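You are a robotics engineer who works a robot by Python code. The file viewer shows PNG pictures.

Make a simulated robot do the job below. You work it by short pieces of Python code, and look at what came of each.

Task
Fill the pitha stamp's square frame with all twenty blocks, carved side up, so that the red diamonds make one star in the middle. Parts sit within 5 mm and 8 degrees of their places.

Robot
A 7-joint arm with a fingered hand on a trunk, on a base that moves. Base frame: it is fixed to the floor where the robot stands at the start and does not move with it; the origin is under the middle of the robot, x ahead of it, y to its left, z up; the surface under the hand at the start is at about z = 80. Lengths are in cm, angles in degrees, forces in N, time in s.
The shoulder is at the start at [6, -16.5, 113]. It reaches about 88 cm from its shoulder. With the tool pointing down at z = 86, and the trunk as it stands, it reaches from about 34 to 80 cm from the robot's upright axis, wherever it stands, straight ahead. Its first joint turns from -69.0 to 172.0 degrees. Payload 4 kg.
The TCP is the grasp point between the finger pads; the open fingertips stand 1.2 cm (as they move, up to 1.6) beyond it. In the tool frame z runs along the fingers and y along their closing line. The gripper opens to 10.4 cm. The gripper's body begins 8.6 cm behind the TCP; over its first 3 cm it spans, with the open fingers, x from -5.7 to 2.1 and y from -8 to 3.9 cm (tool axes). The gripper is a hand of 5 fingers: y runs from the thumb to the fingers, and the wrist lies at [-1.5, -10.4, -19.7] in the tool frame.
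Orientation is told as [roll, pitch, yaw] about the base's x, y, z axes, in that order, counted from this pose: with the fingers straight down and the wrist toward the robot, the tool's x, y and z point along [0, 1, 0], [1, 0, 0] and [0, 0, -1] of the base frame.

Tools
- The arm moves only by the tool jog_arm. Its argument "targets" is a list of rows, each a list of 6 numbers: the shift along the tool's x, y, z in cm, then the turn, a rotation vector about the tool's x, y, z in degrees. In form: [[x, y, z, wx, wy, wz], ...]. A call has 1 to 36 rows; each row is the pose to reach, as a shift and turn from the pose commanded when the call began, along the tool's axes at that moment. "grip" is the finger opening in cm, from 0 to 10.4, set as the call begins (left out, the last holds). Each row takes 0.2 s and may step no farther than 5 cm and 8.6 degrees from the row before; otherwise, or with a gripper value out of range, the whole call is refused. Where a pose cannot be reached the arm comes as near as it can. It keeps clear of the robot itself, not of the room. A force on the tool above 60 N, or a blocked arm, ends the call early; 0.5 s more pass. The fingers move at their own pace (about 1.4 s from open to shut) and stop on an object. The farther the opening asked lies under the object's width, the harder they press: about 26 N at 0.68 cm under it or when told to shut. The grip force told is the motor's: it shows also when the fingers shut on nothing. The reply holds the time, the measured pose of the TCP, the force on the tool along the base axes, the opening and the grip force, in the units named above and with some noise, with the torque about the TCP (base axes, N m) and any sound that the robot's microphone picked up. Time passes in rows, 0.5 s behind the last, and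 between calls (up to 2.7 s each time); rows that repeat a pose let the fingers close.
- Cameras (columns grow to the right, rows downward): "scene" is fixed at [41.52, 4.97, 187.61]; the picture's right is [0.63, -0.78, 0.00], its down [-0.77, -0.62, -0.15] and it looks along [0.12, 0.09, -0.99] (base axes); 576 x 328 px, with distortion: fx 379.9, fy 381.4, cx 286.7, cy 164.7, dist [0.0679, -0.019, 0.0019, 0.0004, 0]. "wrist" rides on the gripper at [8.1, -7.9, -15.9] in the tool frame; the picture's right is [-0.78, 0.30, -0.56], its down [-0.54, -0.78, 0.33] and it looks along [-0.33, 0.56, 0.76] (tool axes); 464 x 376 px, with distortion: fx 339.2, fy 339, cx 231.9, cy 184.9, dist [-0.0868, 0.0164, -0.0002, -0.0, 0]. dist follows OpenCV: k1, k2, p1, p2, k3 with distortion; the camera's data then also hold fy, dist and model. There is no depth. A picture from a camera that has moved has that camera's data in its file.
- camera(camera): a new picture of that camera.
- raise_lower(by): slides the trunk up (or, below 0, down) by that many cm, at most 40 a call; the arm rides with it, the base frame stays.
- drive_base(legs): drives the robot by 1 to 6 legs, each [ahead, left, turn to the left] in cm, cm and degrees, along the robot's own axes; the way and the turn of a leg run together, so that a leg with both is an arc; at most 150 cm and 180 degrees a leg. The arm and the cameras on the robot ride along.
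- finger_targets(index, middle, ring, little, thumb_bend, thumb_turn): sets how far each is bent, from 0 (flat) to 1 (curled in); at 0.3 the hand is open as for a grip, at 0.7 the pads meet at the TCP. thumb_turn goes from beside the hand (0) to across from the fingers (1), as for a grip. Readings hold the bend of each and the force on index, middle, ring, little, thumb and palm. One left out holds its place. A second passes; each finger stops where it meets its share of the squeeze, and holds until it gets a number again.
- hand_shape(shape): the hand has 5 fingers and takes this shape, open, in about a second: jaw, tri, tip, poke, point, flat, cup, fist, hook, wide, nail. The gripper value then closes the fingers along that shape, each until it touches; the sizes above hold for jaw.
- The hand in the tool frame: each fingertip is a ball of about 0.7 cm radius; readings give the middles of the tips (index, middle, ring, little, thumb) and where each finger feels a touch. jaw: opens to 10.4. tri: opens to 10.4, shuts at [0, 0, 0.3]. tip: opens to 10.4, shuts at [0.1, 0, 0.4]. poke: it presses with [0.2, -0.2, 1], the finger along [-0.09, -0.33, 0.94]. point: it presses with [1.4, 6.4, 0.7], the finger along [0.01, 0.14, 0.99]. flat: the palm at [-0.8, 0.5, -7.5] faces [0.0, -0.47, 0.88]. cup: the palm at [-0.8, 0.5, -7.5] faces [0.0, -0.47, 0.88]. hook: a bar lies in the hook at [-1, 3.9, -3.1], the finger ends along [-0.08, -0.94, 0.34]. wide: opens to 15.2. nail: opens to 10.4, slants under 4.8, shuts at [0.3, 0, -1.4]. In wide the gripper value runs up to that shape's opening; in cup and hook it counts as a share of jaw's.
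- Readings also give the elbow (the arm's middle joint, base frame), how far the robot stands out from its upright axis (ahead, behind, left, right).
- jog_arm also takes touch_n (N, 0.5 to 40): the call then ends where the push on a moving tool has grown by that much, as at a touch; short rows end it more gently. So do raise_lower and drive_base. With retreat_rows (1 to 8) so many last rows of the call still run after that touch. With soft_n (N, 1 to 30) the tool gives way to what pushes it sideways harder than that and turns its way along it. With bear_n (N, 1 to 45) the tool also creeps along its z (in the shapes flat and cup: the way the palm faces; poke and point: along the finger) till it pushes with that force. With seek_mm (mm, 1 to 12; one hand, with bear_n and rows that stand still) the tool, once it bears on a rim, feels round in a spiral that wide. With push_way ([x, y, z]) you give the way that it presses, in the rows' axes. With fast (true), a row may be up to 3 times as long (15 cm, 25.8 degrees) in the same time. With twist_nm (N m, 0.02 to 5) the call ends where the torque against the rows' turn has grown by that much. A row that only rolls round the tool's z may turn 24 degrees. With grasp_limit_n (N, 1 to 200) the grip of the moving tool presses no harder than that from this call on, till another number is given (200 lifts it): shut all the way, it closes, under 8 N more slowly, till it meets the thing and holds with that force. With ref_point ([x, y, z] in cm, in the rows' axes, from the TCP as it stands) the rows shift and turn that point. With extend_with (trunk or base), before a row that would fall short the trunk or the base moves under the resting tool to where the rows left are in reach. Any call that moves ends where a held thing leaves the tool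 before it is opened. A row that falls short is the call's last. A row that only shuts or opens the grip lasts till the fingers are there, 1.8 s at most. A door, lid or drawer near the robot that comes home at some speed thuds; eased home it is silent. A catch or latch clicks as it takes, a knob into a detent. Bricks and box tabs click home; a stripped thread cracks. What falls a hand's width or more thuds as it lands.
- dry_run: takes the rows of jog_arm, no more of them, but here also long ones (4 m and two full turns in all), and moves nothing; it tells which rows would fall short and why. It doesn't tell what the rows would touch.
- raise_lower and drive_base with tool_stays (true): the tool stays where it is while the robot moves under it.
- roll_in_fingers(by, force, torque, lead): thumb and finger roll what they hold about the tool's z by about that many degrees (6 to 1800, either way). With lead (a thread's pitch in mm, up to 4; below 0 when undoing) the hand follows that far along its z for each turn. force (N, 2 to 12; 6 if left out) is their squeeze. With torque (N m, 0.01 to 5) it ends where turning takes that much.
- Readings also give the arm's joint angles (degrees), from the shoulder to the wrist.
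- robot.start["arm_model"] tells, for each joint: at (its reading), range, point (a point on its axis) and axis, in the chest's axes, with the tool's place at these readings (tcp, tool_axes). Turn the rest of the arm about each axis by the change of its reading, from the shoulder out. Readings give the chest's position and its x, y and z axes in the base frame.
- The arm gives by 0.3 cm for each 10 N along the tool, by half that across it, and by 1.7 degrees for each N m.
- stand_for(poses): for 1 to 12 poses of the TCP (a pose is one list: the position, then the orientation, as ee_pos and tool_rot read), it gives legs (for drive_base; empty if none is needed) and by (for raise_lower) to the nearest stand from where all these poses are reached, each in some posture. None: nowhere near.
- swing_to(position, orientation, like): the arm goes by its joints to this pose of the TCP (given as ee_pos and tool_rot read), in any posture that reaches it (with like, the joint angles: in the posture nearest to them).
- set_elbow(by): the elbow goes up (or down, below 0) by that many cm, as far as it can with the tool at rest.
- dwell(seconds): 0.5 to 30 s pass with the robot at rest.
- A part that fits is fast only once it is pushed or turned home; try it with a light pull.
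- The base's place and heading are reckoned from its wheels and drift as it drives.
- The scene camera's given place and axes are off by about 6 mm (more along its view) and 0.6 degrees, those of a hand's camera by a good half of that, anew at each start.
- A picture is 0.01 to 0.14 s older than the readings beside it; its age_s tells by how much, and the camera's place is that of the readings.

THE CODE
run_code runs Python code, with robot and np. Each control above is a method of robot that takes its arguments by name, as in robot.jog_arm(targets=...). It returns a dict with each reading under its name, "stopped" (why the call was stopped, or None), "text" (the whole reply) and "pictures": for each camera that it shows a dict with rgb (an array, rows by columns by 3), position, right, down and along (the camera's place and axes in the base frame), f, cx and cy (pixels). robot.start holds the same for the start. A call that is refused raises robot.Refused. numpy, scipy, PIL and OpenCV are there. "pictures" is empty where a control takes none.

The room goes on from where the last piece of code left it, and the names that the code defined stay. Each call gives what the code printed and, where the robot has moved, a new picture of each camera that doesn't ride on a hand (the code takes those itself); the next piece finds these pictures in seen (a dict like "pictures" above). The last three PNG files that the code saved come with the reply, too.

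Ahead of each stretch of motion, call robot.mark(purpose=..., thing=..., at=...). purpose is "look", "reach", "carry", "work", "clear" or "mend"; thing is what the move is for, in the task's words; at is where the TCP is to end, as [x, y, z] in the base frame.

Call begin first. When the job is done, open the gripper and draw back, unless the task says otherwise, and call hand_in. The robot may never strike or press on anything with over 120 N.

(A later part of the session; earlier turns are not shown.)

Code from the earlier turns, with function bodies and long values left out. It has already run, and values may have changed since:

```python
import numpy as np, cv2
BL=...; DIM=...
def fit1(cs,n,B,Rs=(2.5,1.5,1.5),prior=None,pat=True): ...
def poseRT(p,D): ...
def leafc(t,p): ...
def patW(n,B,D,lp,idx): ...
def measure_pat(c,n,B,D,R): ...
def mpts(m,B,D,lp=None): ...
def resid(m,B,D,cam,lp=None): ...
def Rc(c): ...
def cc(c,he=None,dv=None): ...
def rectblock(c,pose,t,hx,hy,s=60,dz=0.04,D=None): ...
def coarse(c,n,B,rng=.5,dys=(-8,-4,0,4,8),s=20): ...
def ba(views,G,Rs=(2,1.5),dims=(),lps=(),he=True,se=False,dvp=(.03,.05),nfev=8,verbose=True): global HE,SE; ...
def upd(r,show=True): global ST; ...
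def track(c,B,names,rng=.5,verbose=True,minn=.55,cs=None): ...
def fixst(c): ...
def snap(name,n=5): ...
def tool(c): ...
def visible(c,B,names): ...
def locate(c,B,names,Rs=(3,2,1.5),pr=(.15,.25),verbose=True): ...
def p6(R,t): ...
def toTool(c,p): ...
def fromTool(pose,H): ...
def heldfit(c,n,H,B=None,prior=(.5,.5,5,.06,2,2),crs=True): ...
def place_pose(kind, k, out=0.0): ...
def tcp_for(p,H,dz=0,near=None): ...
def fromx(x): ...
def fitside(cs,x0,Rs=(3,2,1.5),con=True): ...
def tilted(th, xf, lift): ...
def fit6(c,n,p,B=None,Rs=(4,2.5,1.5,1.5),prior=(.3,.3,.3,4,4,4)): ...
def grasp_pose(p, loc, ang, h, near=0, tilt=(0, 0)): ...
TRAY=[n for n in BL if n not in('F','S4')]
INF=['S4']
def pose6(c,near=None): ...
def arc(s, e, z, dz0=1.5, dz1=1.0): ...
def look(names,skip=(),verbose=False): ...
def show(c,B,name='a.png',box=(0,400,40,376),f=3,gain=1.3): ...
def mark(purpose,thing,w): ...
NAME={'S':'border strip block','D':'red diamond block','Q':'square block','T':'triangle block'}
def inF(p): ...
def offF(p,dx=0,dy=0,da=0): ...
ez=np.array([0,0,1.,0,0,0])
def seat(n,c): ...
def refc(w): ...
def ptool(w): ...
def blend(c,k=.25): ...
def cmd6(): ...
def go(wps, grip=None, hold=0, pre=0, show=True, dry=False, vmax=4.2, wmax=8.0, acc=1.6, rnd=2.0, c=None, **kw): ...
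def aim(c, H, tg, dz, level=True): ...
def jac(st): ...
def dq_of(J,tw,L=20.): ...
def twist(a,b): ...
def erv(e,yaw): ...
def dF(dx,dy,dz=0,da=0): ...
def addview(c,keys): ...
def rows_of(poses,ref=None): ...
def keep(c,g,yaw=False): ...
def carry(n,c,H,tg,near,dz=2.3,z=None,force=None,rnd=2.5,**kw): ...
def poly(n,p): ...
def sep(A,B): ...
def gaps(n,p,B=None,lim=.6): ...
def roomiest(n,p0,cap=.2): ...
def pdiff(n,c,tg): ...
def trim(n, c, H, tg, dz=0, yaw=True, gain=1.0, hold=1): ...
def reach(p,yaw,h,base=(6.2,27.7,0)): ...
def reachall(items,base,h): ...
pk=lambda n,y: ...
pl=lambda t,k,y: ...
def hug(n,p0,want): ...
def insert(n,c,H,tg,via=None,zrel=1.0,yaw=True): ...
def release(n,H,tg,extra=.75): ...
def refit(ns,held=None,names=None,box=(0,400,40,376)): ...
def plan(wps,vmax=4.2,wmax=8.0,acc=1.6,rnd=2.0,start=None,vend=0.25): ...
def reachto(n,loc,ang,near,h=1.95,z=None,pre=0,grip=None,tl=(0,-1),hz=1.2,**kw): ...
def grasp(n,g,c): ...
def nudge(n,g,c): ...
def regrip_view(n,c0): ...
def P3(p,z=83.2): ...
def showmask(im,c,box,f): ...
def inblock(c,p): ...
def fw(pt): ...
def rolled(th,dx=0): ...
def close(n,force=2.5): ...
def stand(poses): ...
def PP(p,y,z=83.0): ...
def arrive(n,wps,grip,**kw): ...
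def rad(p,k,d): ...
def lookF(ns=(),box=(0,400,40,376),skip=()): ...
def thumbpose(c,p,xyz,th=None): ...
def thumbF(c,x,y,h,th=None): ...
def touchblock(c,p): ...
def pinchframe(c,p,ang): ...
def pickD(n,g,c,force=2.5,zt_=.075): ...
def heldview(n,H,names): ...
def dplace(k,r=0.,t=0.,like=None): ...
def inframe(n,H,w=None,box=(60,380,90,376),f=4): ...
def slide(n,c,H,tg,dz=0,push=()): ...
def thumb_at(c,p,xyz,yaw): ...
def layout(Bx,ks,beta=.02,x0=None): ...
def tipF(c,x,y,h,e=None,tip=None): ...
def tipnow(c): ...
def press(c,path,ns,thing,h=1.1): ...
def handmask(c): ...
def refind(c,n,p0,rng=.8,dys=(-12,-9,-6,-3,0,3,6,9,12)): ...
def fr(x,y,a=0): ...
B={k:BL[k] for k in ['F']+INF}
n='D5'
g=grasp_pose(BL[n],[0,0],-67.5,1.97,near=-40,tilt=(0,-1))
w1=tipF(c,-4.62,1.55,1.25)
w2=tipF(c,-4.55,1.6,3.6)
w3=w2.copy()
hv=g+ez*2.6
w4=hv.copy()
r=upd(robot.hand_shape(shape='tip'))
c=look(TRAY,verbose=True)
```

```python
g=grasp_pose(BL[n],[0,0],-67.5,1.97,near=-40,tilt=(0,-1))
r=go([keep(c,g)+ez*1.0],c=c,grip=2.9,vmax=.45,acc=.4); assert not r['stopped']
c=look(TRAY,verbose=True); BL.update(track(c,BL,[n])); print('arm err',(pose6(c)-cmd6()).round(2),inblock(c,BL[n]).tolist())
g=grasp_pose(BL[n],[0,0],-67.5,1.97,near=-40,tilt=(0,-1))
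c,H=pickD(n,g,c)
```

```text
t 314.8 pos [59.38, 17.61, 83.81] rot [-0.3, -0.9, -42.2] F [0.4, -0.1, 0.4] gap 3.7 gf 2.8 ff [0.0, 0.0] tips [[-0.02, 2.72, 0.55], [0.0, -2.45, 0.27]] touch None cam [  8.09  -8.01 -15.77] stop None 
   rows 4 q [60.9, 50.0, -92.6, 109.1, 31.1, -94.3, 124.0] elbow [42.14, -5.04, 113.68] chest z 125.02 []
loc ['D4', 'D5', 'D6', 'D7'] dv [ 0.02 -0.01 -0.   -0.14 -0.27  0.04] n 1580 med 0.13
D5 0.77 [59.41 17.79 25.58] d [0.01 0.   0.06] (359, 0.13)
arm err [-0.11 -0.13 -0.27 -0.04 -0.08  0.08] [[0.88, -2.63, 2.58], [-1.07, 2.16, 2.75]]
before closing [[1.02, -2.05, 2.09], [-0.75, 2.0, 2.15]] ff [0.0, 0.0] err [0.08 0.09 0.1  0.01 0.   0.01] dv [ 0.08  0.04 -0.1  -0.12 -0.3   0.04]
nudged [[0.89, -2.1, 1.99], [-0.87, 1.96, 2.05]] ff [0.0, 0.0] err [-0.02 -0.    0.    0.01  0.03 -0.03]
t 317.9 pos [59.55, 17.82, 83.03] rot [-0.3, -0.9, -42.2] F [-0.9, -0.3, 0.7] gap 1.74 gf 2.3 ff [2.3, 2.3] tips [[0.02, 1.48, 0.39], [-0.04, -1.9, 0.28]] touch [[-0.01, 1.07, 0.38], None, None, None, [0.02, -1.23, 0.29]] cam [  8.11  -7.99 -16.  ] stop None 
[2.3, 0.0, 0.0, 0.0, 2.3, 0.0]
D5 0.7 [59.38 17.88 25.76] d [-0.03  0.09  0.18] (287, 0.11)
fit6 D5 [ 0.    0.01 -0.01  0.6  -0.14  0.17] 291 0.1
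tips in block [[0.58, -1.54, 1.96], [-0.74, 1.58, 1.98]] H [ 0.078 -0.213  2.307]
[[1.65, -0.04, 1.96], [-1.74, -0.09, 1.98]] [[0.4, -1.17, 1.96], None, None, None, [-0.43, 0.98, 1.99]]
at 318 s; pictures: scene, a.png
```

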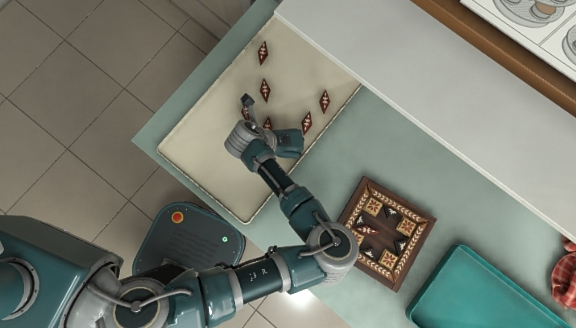

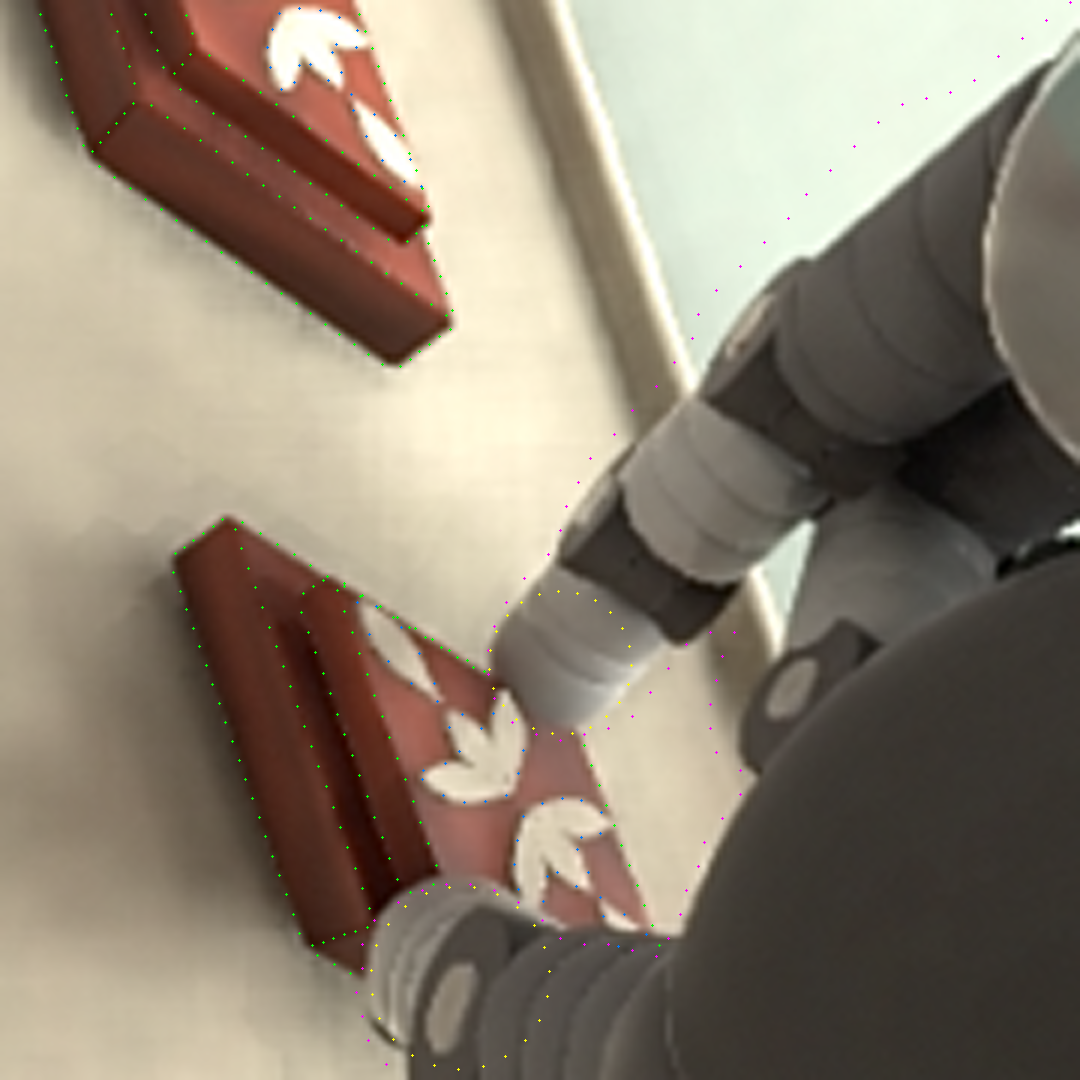

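```python
def dtarget(k,rest,near):
    Bx={q:BL[q] for q in INF}; P,g=layout(Bx,[k]+rest); p=P['D%d_'%k].copy(); p[2]+=180*round((near+67.5-p[2])/180); return p
near=-82.5; tg=dtarget(3,[0,1,4,5,6,7],near); print(inF(tg),gaps(n,tg))
w=tcp_for(tg,H,2.4,near); print(w); print(go(arc(cmd6(),w,87.0),dry=True,rnd=2.5))
c,H=carry(n,c,H,tg,near,dz=2.4,z=87.0); print(gaps(n,c['B'][n]),pdiff(n,c,tg))
```

```text
[-3.64, 1.5, -22.53, 0.0, 0.0, 0.0] {'S2': 0.189, 'Q3': 0.213, 'T1': 0.18, 'D8': 0.158}
[ 52.43007027 -16.05991561  85.94184421  -0.66879644  -1.46717979 -83.00679556]
14 every row is in reach
True
t 321.4 pos [52.18, -15.94, 85.95] rot [-0.8, -1.3, -83.0] F [0.0, 0.4, -0.7] gap 1.66 gf 2.4 ff [2.5, 2.5] tips [[0.02, 1.48, 0.39], [-0.04, -1.9, 0.28]] touch [[0.05, 1.06, 0.34], None, None, None, [-0.02, -1.19, 0.29]] cam [  8.08  -7.66 -15.62] stop None 
   rows 15 q [51.4, 89.1, -86.6, 106.3, 44.7, -79.9, 131.2] elbow [26.82, -19.11, 123.48] chest z 125.01 []
loc ['F', 'S4', 'S1', 'S3', 'S2', 'Q1', 'Q2', 'Q4', 'Q3', 'T4', 'T3', 'T1', 'D8', 'T2'] dv [ 0.01  0.    0.03  0.11 -0.05  0.05] n 4669 med 0.19
fit6 D5 [ 0.02 -0.01 -0.01 -1.22  0.53 -0.16] 298 0.1
score 0.48 pose [-3.96, 1.43, -22.56, 2.24, -1.03, 0.55] tips [[0.56, -1.57, 1.93], [-0.77, 1.53, 2.02]] slip [0.018 0.014 0.006] [-1.1 -0.7  0.2]
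arm err [-0.32 -0.11 -0.16 -0.22  0.4   0.14]
{'S2': -0.131, 'Q3': 0.278, 'T1': -0.092, 'D8': 0.432} [0.30481233 0.10400446 0.03399151]
at 321 s; pictures: scene, a.png
```

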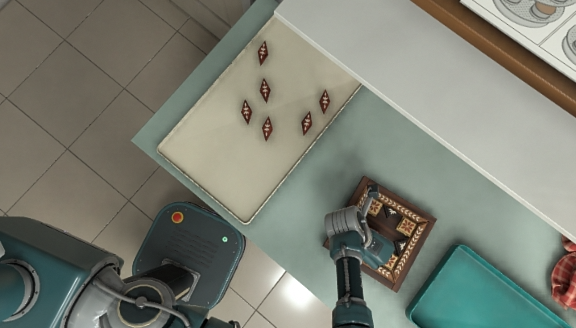

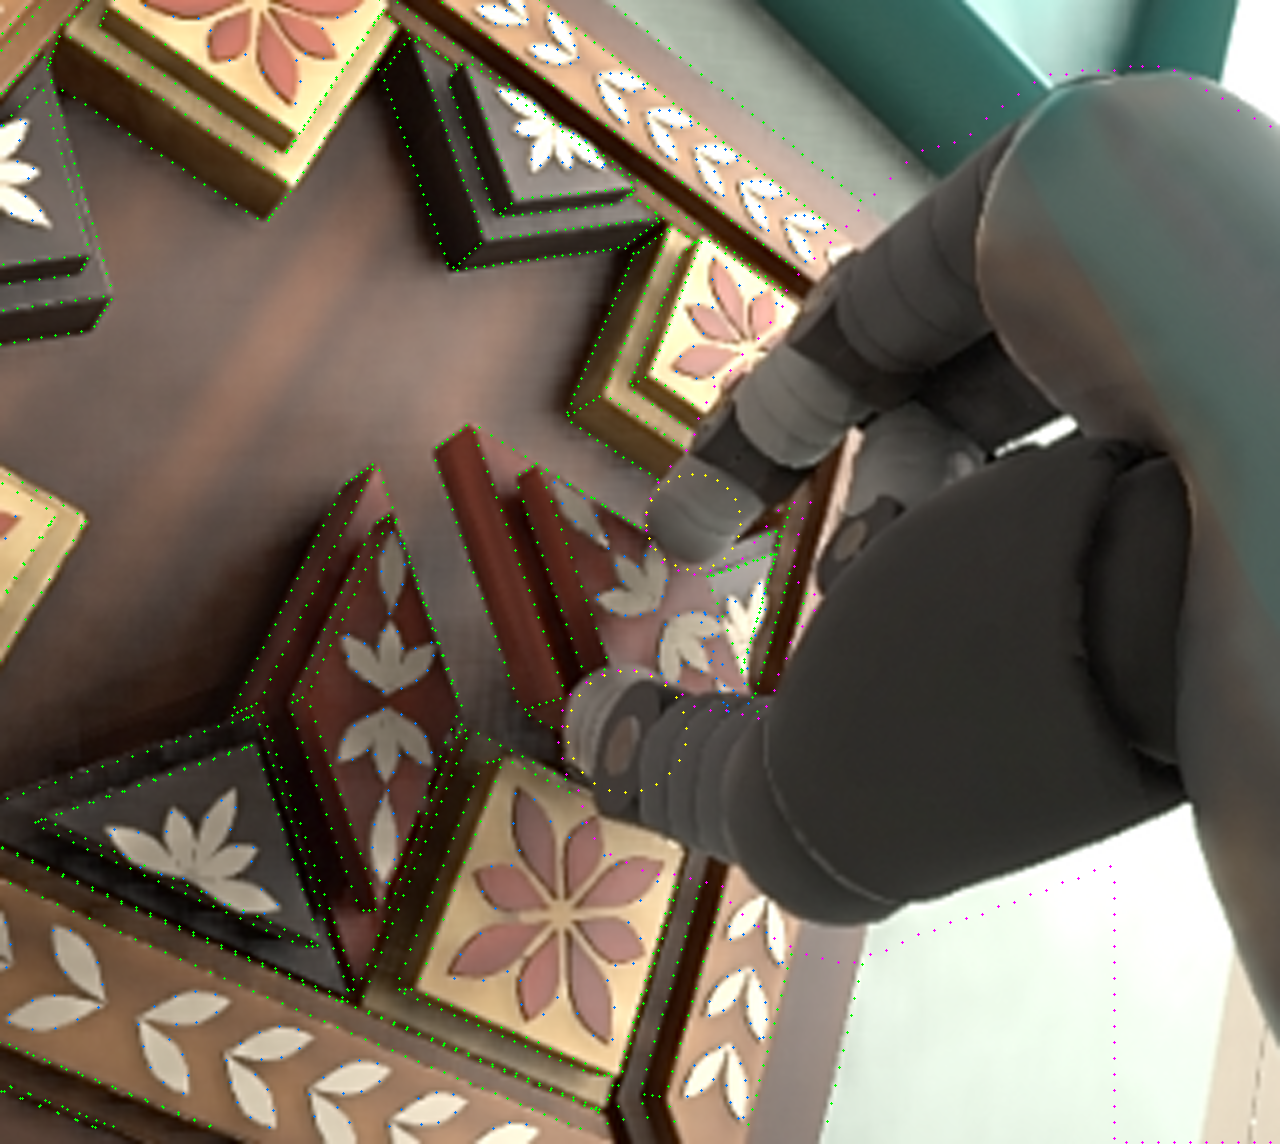

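```python
c,H=trim(n,c,H,tg,dz=-.65,yaw=False,hold=0)
```

```text
t 322.3 F [0.1, 0.0, -0.2] ff [2.5, 2.5] gap 1.67 step [ 0.3   0.1  -0.65  0.    0.    0.  ]
loc ['F', 'S4', 'S1', 'S3', 'S2', 'Q1', 'Q2', 'Q4', 'Q3', 'T4', 'T3', 'T1', 'D8', 'T2'] dv [ 0.15 -0.08 -0.04  0.13  0.08  0.07] n 4522 med 0.19
fit6 D5 [-0.01 -0.02 -0.01  0.05  0.17 -0.3 ] 293 0.1
score 0.54 pose [-3.66, 1.48, -22.89, 1.55, -0.99, 0.71] tips [[0.56, -1.55, 1.94], [-0.79, 1.55, 2.03]] slip [-0.008  0.02   0.006] [ 0.1 -0.2  0.3]
arm err [-0.01  0.01 -0.03  0.03  0.03 -0.03]
gaps {'S2': 0.18, 'Q3': 0.207, 'T1': 0.163, 'D8': 0.179} off [0.01 0.01 0.36]
at 322 s; pictures: scene, a.png
```

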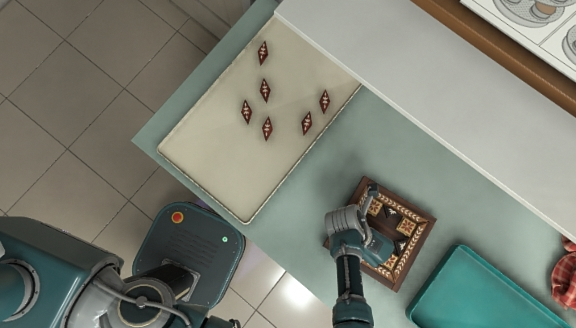

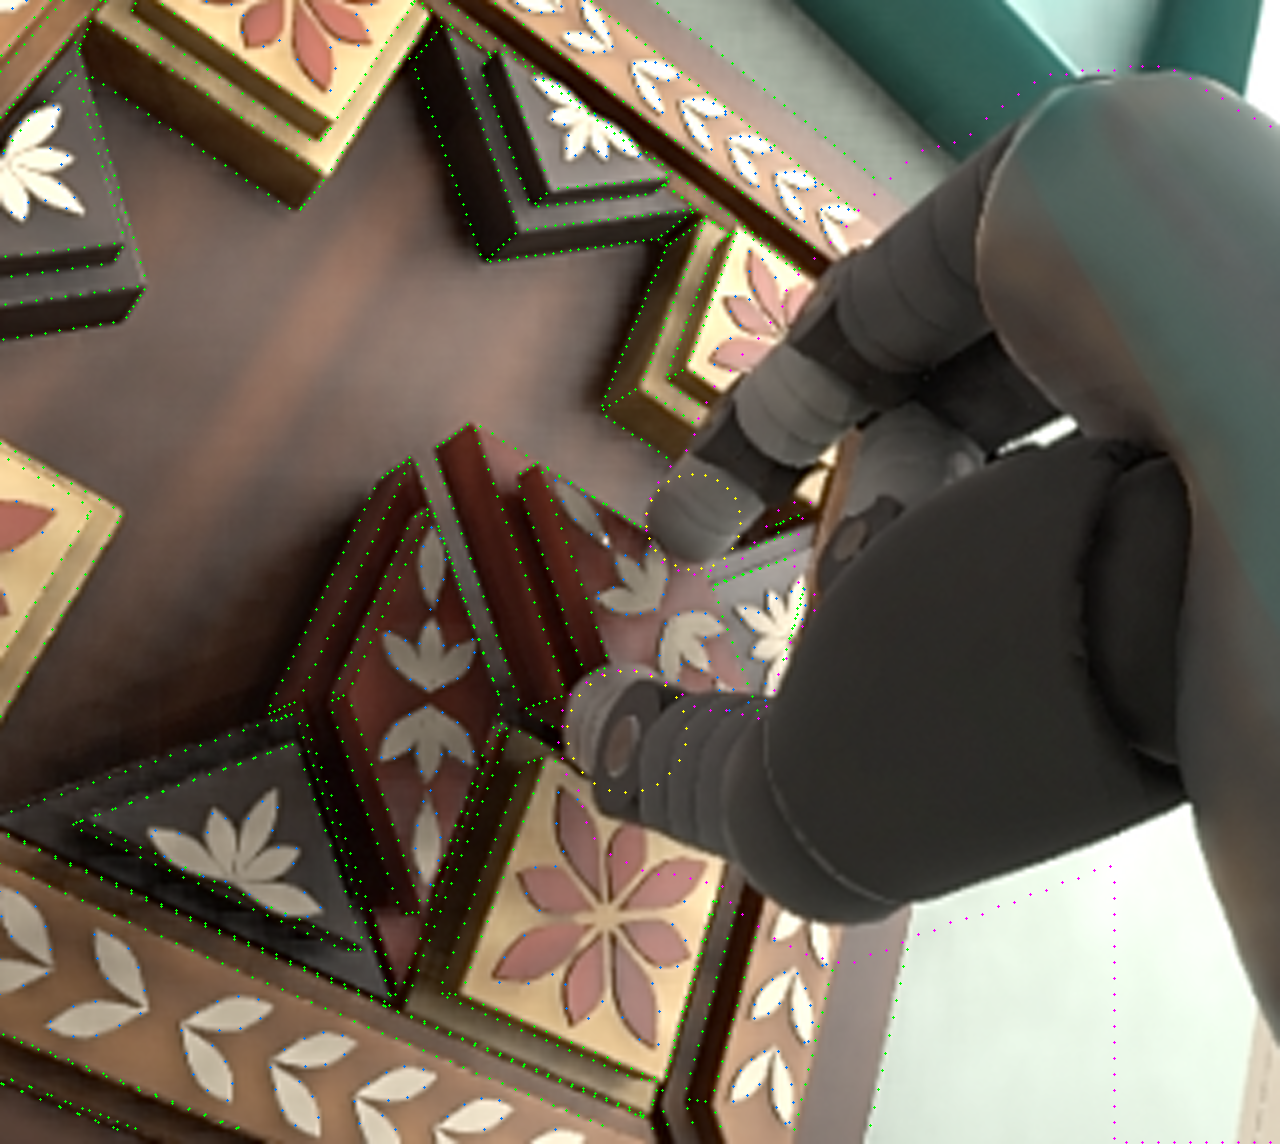

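```python
tg=hug(n,tg,{'Q3':.15,'T1':.17}); print(inF(tg),gaps(n,tg))
c,H=insert(n,c,H,tg,zrel=1.16,yaw=False)
```

```text
[-3.71, 1.56, -22.53, 0.0, 0.0, 0.0] {'S2': 0.112, 'Q3': 0.15, 'T1': 0.17, 'D8': 0.169}
t 323.3 F [0.4, 0.1, -0.3] ff [2.6, 2.6] gap 1.67 touch [[-0.02, 0.98, 0.27], [-0.08, -1.01, 0.39]]
loc ['F', 'S4', 'S1', 'S3', 'S2', 'Q1', 'Q2', 'Q4', 'Q3', 'T4', 'T3', 'T1', 'D8', 'T2'] dv [-0.07 -0.05  0.    0.07  0.1   0.07] n 4474 med 0.2
fit6 D5 [-0.   -0.   -0.01 -0.01  0.06 -0.16] 283 0.12
score 0.59 pose [-3.64, 1.49, -23.01, 1.18, -1.01, 0.78] tips [[0.57, -1.55, 1.95], [-0.79, 1.55, 2.03]] slip [-0.003  0.001  0.008] [ 0.  -0.1  0.2]
arm err [ 0.09 -0.06  0.03 -0.01  0.01  0.04]
gaps {'S2': 0.195, 'Q3': 0.197, 'T1': 0.172, 'D8': 0.167} off [-0.09  0.06  0.48]
at 323 s; pictures: scene, a.png
```

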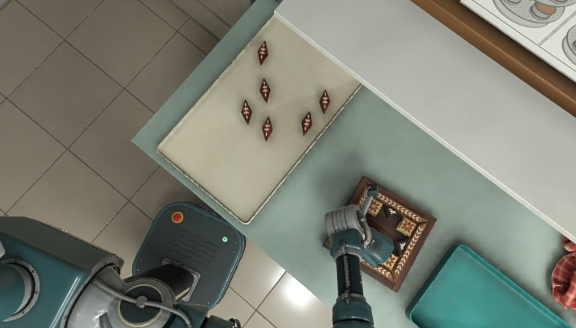

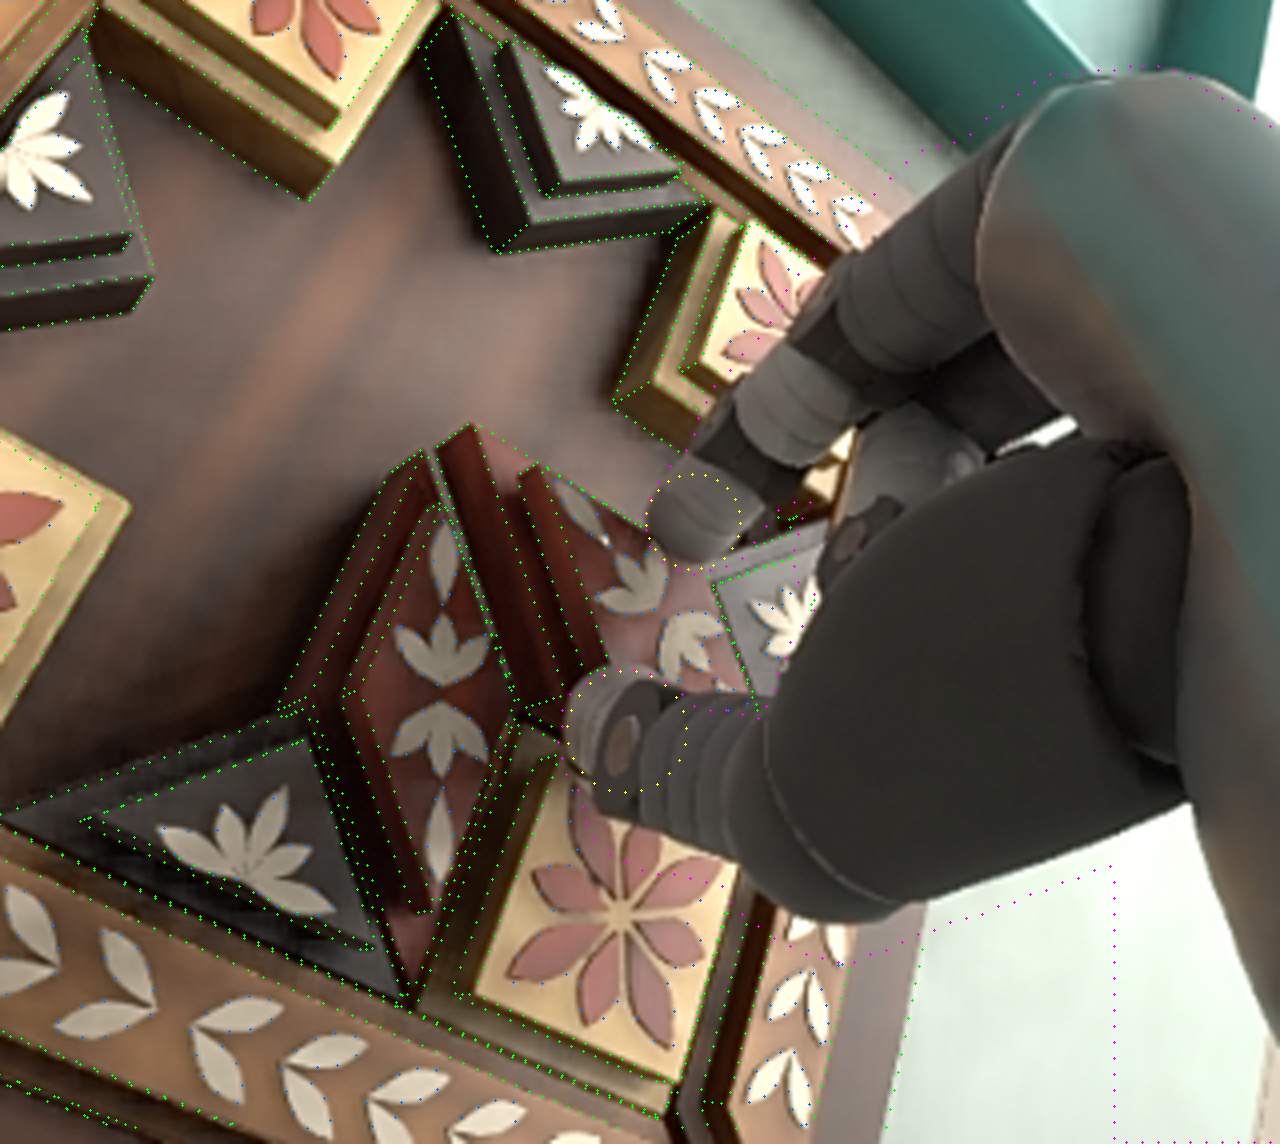

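```python
mark('clear',NAME['D'],cmd6()); c=release(n,H,tg,extra=.25)
```

```text
fit6 D5 [-0.01  0.01 -0.03  0.66 -0.02 -0.05] 252 0.1
t 324.6 landed 0.71 [-3.68, 1.4, -21.62, 0.0, 0.0, 0.0] (250, 0.1) 6dof [-3.68, 1.42, -21.67, -0.03, 0.64, 0.14] gaps {'S2': 0.127, 'Q3': 0.317, 'T1': 0.03, 'D8': 0.254} ff [0.0, 0.0] []
at 325 s; pictures: scene, a.png
```

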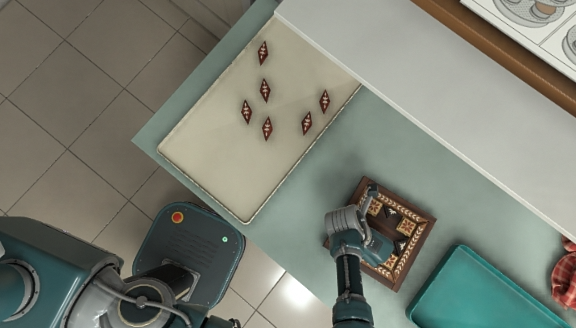

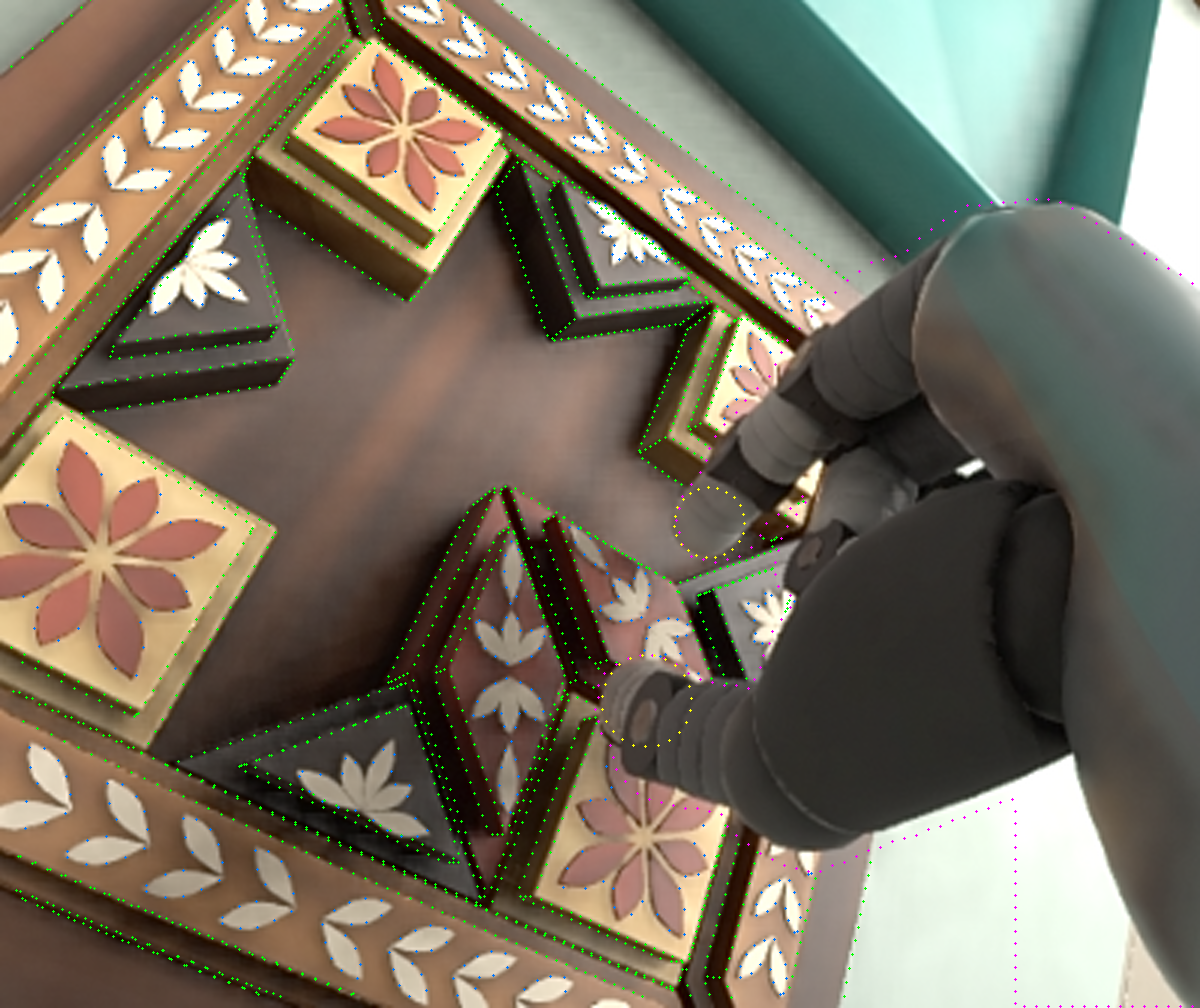

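```python
P,gg=layout({q:BL[q] for q in INF},[0,1,4,5,6,7]); print({k:inF(v)[:3] for k,v in P.items()}); print({k:float(v) for k,v in gg.items()})
n='D4'; c,g=reachto(n,[0,0],-67.5,-35,h=1.97,z=87.5)
```

```text
{'D0_': [3.64, 1.53, 22.97], 'D1_': [1.53, 3.66, 67.97], 'D4_': [-3.65, -1.6, -157.5], 'D5_': [-1.43, -3.66, -112.5], 'D6_': [1.58, -3.68, -67.5], 'D7_': [3.7, -1.51, -22.34]}
{('D0_', 'S4'): 0.25, ('D0_', 'Q1'): 0.16, ('D0_', 'T4'): 0.14, ('D0_', 'D1_'): 0.14, ('D0_', 'D7_'): 0.16, ('D1_', 'S1'): 0.15, ('D1_', 'Q1'): 0.17, ('D1_', 'T3'): 0.24, ('D1_', 'D8'): 0.14, ('D4_', 'S2'): 0.18, ('D4_', 'Q4'): 0.14, ('D4_', 'T1'): 0.2, ('D4_', 'D5'): 0.14, ('D4_', 'D5_'): 0.16, ('D5_', 'S3'): 0.18, ('D5_', 'Q4'): 0.16, ('D5_', 'T2'): 0.19, ('D5_', 'D6_'): 0.15, ('D6_', 'S3'): 0.18, ('D6_', 'Q2'): 0.17, ('D6_', 'T2'): 0.2, ('D6_', 'D7_'): 0.16, ('D7_', 'S4'): 0.18, ('D7_', 'Q2'): 0.2, ('D7_', 'T4'): 0.28}
16 every row is in reach
t 328.1 pos [59.4, 25.59, 83.99] rot [0.0, -0.8, -34.8] F [0.4, 0.6, -0.4] gap 2.6 gf 0.0 ff [0.0, 0.0] tips [[0.02, 2.15, 0.43], [0.05, -2.28, 0.3]] touch None cam [  8.15  -7.84 -15.9 ] stop None 
   rows 16 q [62.2, 39.7, -93.0, 105.5, 30.6, -96.1, 121.5] elbow [44.7, -0.11, 112.37] chest z 125.04 []
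loc ['D2', 'D3', 'D4', 'D6', 'D7'] dv [ 0.06 -0.03 -0.1  -0.06 -0.16  0.09] n 1975 med 0.12
D4 0.77 [59.42 25.6  32.86] d [ 0.01  0.01 -0.04] (334, 0.11)
arm err [-0.03 -0.03 -0.21 -0.14  0.13 -0.28]
at 328 s; pictures: scene, a.png
```

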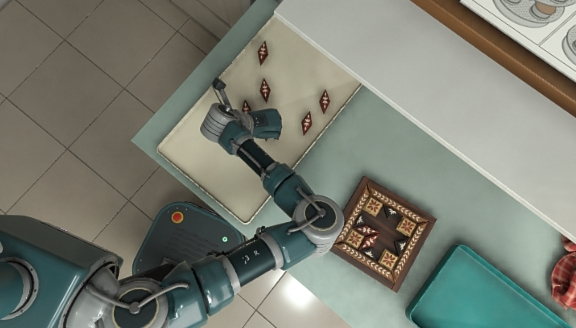

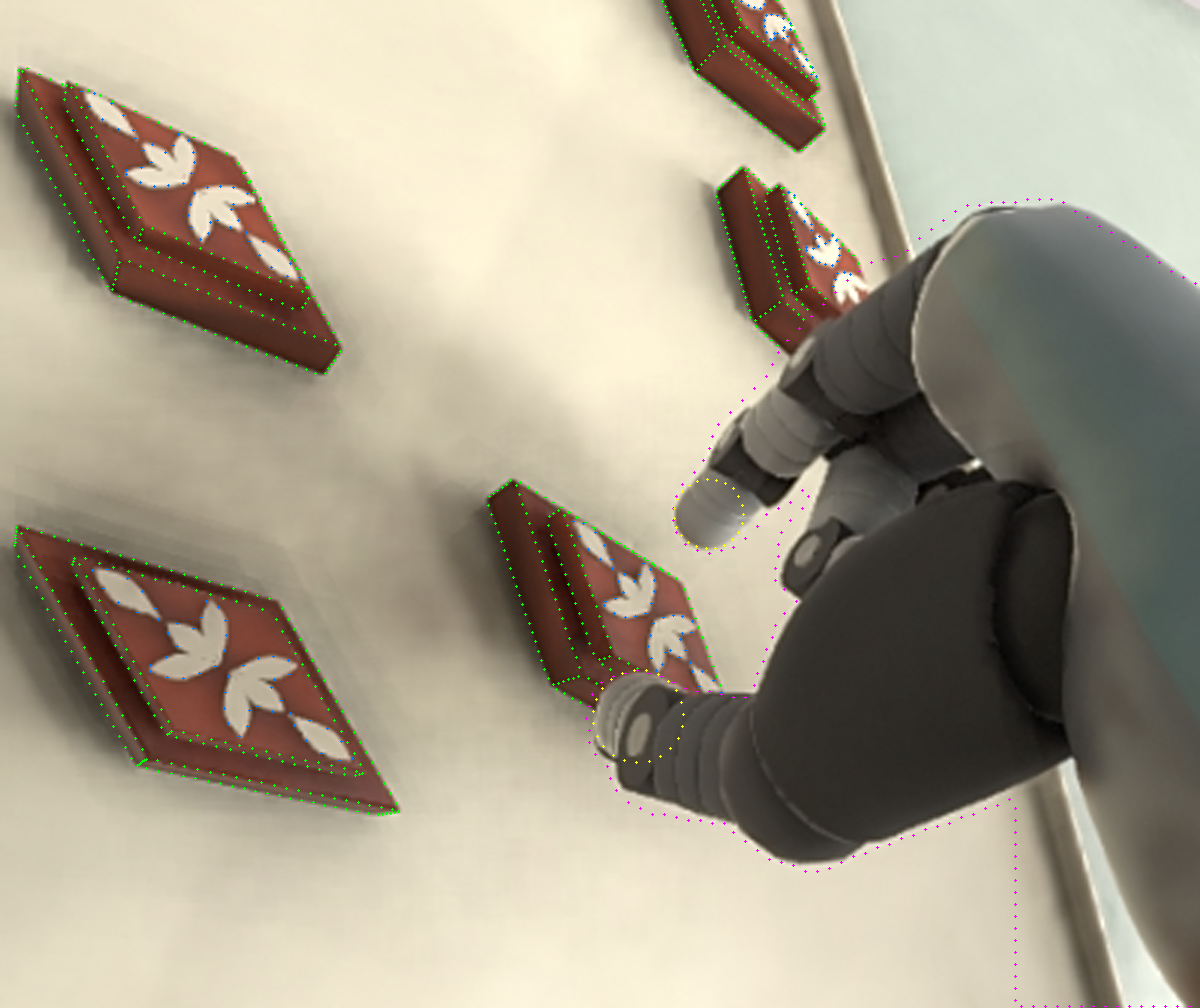

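```python
c,H=pickD(n,g,c,zt_=.09)
```

```text
before closing [[0.85, -2.11, 2.03], [-0.8, 2.0, 2.09]] ff [0.0, 0.1] err [ 0.05 -0.04  0.1   0.06  0.03  0.  ] dv [ 0.11  0.01 -0.11 -0.09 -0.17  0.05]
nudged [[0.89, -2.14, 1.97], [-0.76, 1.97, 2.03]] ff [0.0, 0.0] err [ 0.09 -0.04  0.04  0.01 -0.01 -0.02]
t 330.6 pos [59.56, 25.5, 83.09] rot [0.0, -0.8, -34.9] F [0.6, -0.5, -0.2] gap 1.98 gf 2.8 ff [2.6, 2.6] tips [[0.0, 1.53, 0.41], [-0.05, -1.77, 0.3]] touch [[-0.04, 1.05, 0.43], None, None, None, [0.07, -1.06, 0.36]] cam [  8.21  -7.91 -15.91] stop None 
[2.6, 0.1, 0.0, 0.0, 2.6, 0.0]
D4 0.72 [59.49 25.55 33.14] d [ 0.07 -0.05  0.27] (286, 0.11)
fit6 D4 [ 0.02  0.04  0.01  1.01 -0.62  0.6 ] 288 0.09
tips in block [[0.58, -1.52, 1.96], [-0.67, 1.54, 2.02]] H [ 0.058 -0.125  2.342]
[[1.63, -0.02, 1.96], [-1.68, -0.05, 2.02]] [[0.36, -1.08, 1.93], None, None, None, [-0.3, 0.92, 1.97]]
at 331 s; pictures: scene, a.png
```

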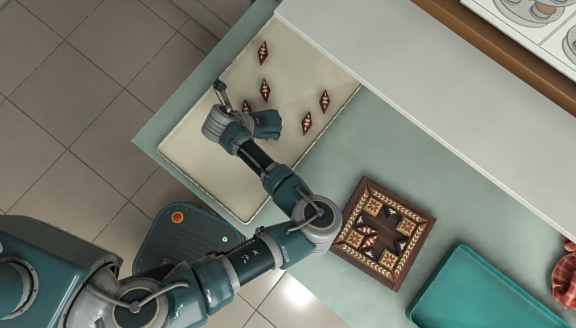

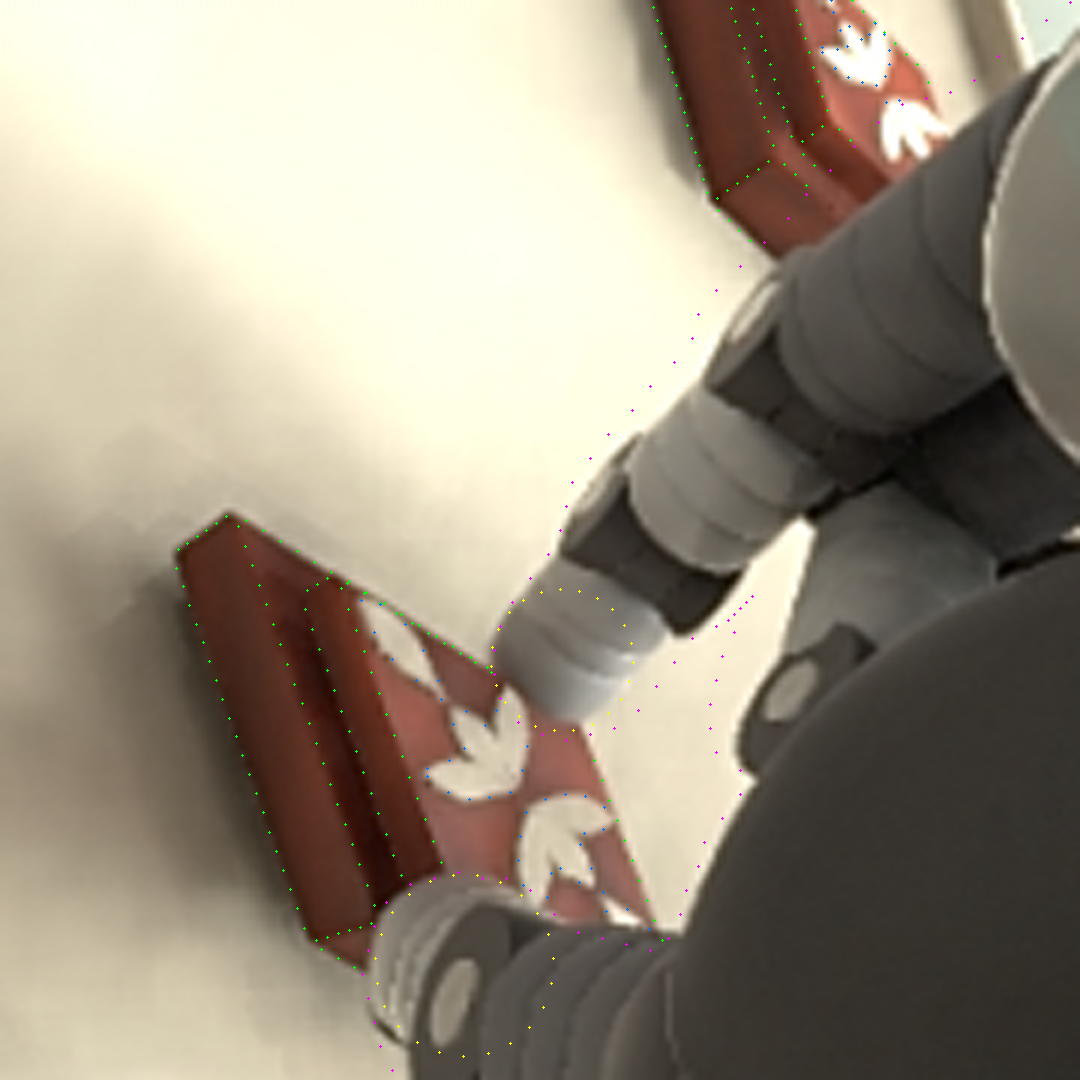

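```python
def settleH(c,n,roll=-.5,pitch=.2):
    p=c['B'][n].copy(); R,t=poseRT(p,DIM); top=t+R@[0,0,1.97]; p[4]=roll; p[5]=pitch; R2,t2=poseRT(p,DIM); d=top-(t2+R2@[0,0,1.97]); p[:2]+=d[:2]; p[3]+=d[2]; return toTool(c,p)
print(c['B'][n]); H=settleH(c,n)
near=-37.5; tg=dtarget(4,[0,1,5,6,7],near); print(inF(tg),gaps(n,tg))
w=tcp_for(tg,H,2.4,near); print(w); assert go(arc(cmd6(),w,87.0),dry=True,rnd=2.5)
c,H=carry(n,c,H,tg,near,dz=2.45,z=87.0); print(gaps(n,c['B'][n]),pdiff(n,c,tg))
```

```text
[59.50938929 25.59090099 33.72907161 80.67725503  0.50292079 -1.07023641]
[-3.65, -1.6, 22.5, 0.0, 0.0, 0.0] {'S2': 0.18, 'Q4': 0.144, 'T1': 0.203, 'D8': 0.392, 'D5': 0.136}
[ 52.91020166 -19.04640867  85.9727866    0.29693187  -0.48383079 -38.64952274]
16 every row is in reach
t 334.1 pos [52.89, -19.09, 86.02] rot [0.2, -0.4, -38.5] F [0.9, 0.0, 0.2] gap 1.98 gf 2.6 ff [2.7, 2.5] tips [[0.0, 1.53, 0.41], [-0.05, -1.77, 0.3]] touch [[0.02, 0.93, 0.4], None, None, None, [-0.01, -1.11, 0.36]] cam [  8.12  -7.86 -15.87] stop None 
   rows 17 q [55.4, 101.5, -97.8, 106.5, 29.9, -40.8, 100.2] elbow [20.85, -20.1, 127.36] chest z 124.96 []
loc ['F', 'S4', 'S1', 'S3', 'S2', 'Q1', 'Q2', 'Q4', 'Q3', 'T4', 'T3', 'T1', 'D8', 'T2', 'D5'] dv [ 0.02 -0.04 -0.03  0.01  0.13  0.16] n 5214 med 0.17
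fit6 D4 [ 0.02  0.04  0.    1.06 -0.2  -0.02] 287 0.1
score 0.75 pose [-3.68, -1.67, 22.71, 2.45, 1.01, -0.46] tips [[0.57, -1.52, 1.96], [-0.68, 1.54, 2.01]] slip [ 0.044 -0.014 -0.   ] [0.5 1.  0. ]
arm err [-0.03 -0.12 -0.01 -0.16  0.27  0.22]
{'S2': 0.152, 'Q4': 0.058, 'T1': 0.229, 'D8': 0.463, 'D5': 0.211} [ 0.02325725  0.08295729 -0.20516572]
at 334 s; pictures: scene, a.png
```

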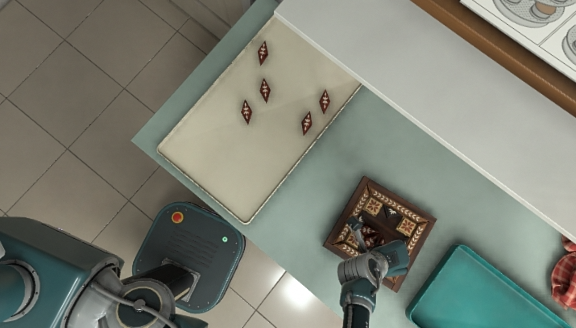

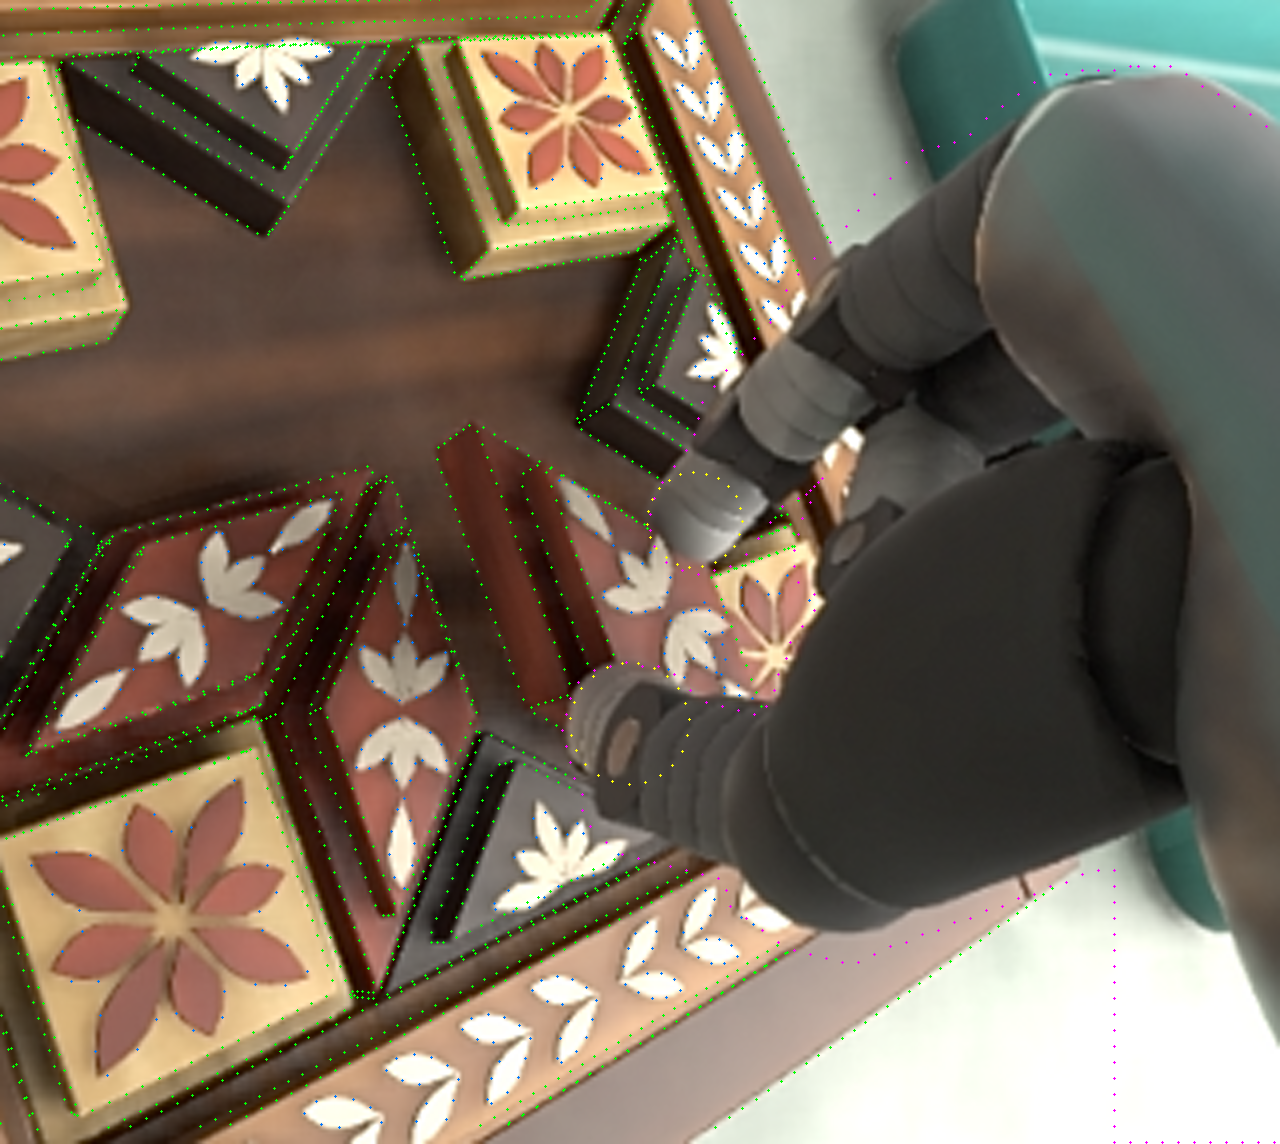

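```python
def refit(c,ns,store=True):
    B=c['B']
    for k in ns:
        p,q=fit1([c],k,B); print(k,inF(BL[k])[:3],'->',inF(p)[:3],q)
        if store and q[0]>120: BL[k]=p; B[k]=p.copy()
refit(c,['D5','D8','T1','Q4','T2'],store=False)
```

```text
D5 [-3.68, 1.4, -21.62] -> [-3.67, 1.41, -21.42] (418, 0.13)
D8 [-1.49, 3.63, -66.75] -> [-1.48, 3.64, -66.85] (485, 0.1)
T1 [-6.3, -0.03, -0.16] -> [-6.29, -0.08, 0.06] (225, 0.24)
Q4 [-5.07, -5.22, -0.0] -> [-5.04, -5.2, -0.39] (59, 0.06)
T2 [0.06, -6.36, 90.0] -> [0.05, -6.34, 90.15] (240, 0.12)
at 334 s; pictures: none, as the robot has not moved
```

```python
refit(c,['D5','D8','T2']); BL['T1']=fr(-6.295,-.05,0)
tg=hug(n,tg,{'Q4':.135,'D5':.135,'T1':.15}); print(inF(tg),gaps(n,tg))
c,H=trim(n,c,H,tg,dz=-.87,yaw=False,hold=0)
```

```text
D5 [-3.68, 1.4, -21.62] -> [-3.67, 1.41, -21.42] (418, 0.13)
D8 [-1.49, 3.63, -66.75] -> [-1.48, 3.64, -66.85] (485, 0.1)
T2 [0.06, -6.36, 90.0] -> [0.05, -6.34, 90.15] (240, 0.12)
[-3.71, -1.6, 22.5, 0.0, 0.0, 0.0] {'S2': 0.121, 'Q4': 0.141, 'T1': 0.15, 'D8': 0.442, 'D5': 0.141}
t 335.1 F [-0.7, -0.4, 0.5] ff [2.4, 2.3] gap 1.4 step [-0.03  0.07 -0.87  0.    0.    0.  ]
loc ['F', 'S4', 'S1', 'S3', 'S2', 'Q1', 'Q2', 'Q4', 'Q3', 'T4', 'T3', 'T1', 'D8', 'T2', 'D5'] dv [ 0.02 -0.01 -0.07 -0.05  0.05  0.04] n 5057 med 0.16
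fit6 D4 [ 0.04 -0.   -0.01 -0.07  0.69 -2.17] 250 0.11
score 0.77 pose [-3.62, -1.59, 20.52, 1.57, 1.26, 0.18] tips [[0.58, -1.53, 1.85], [-0.63, 1.45, 2.0]] slip [0.024 0.031 0.005] [ 0.5 -0.5  2.2]
arm err [ 0.05  0.03 -0.   -0.02 -0.02 -0.01]
gaps {'S2': 0.162, 'Q4': 0.14, 'T1': 0.082, 'D8': 0.48, 'D5': 0.105} off [-0.09 -0.02  1.98]
at 335 s; pictures: scene, a.png
```

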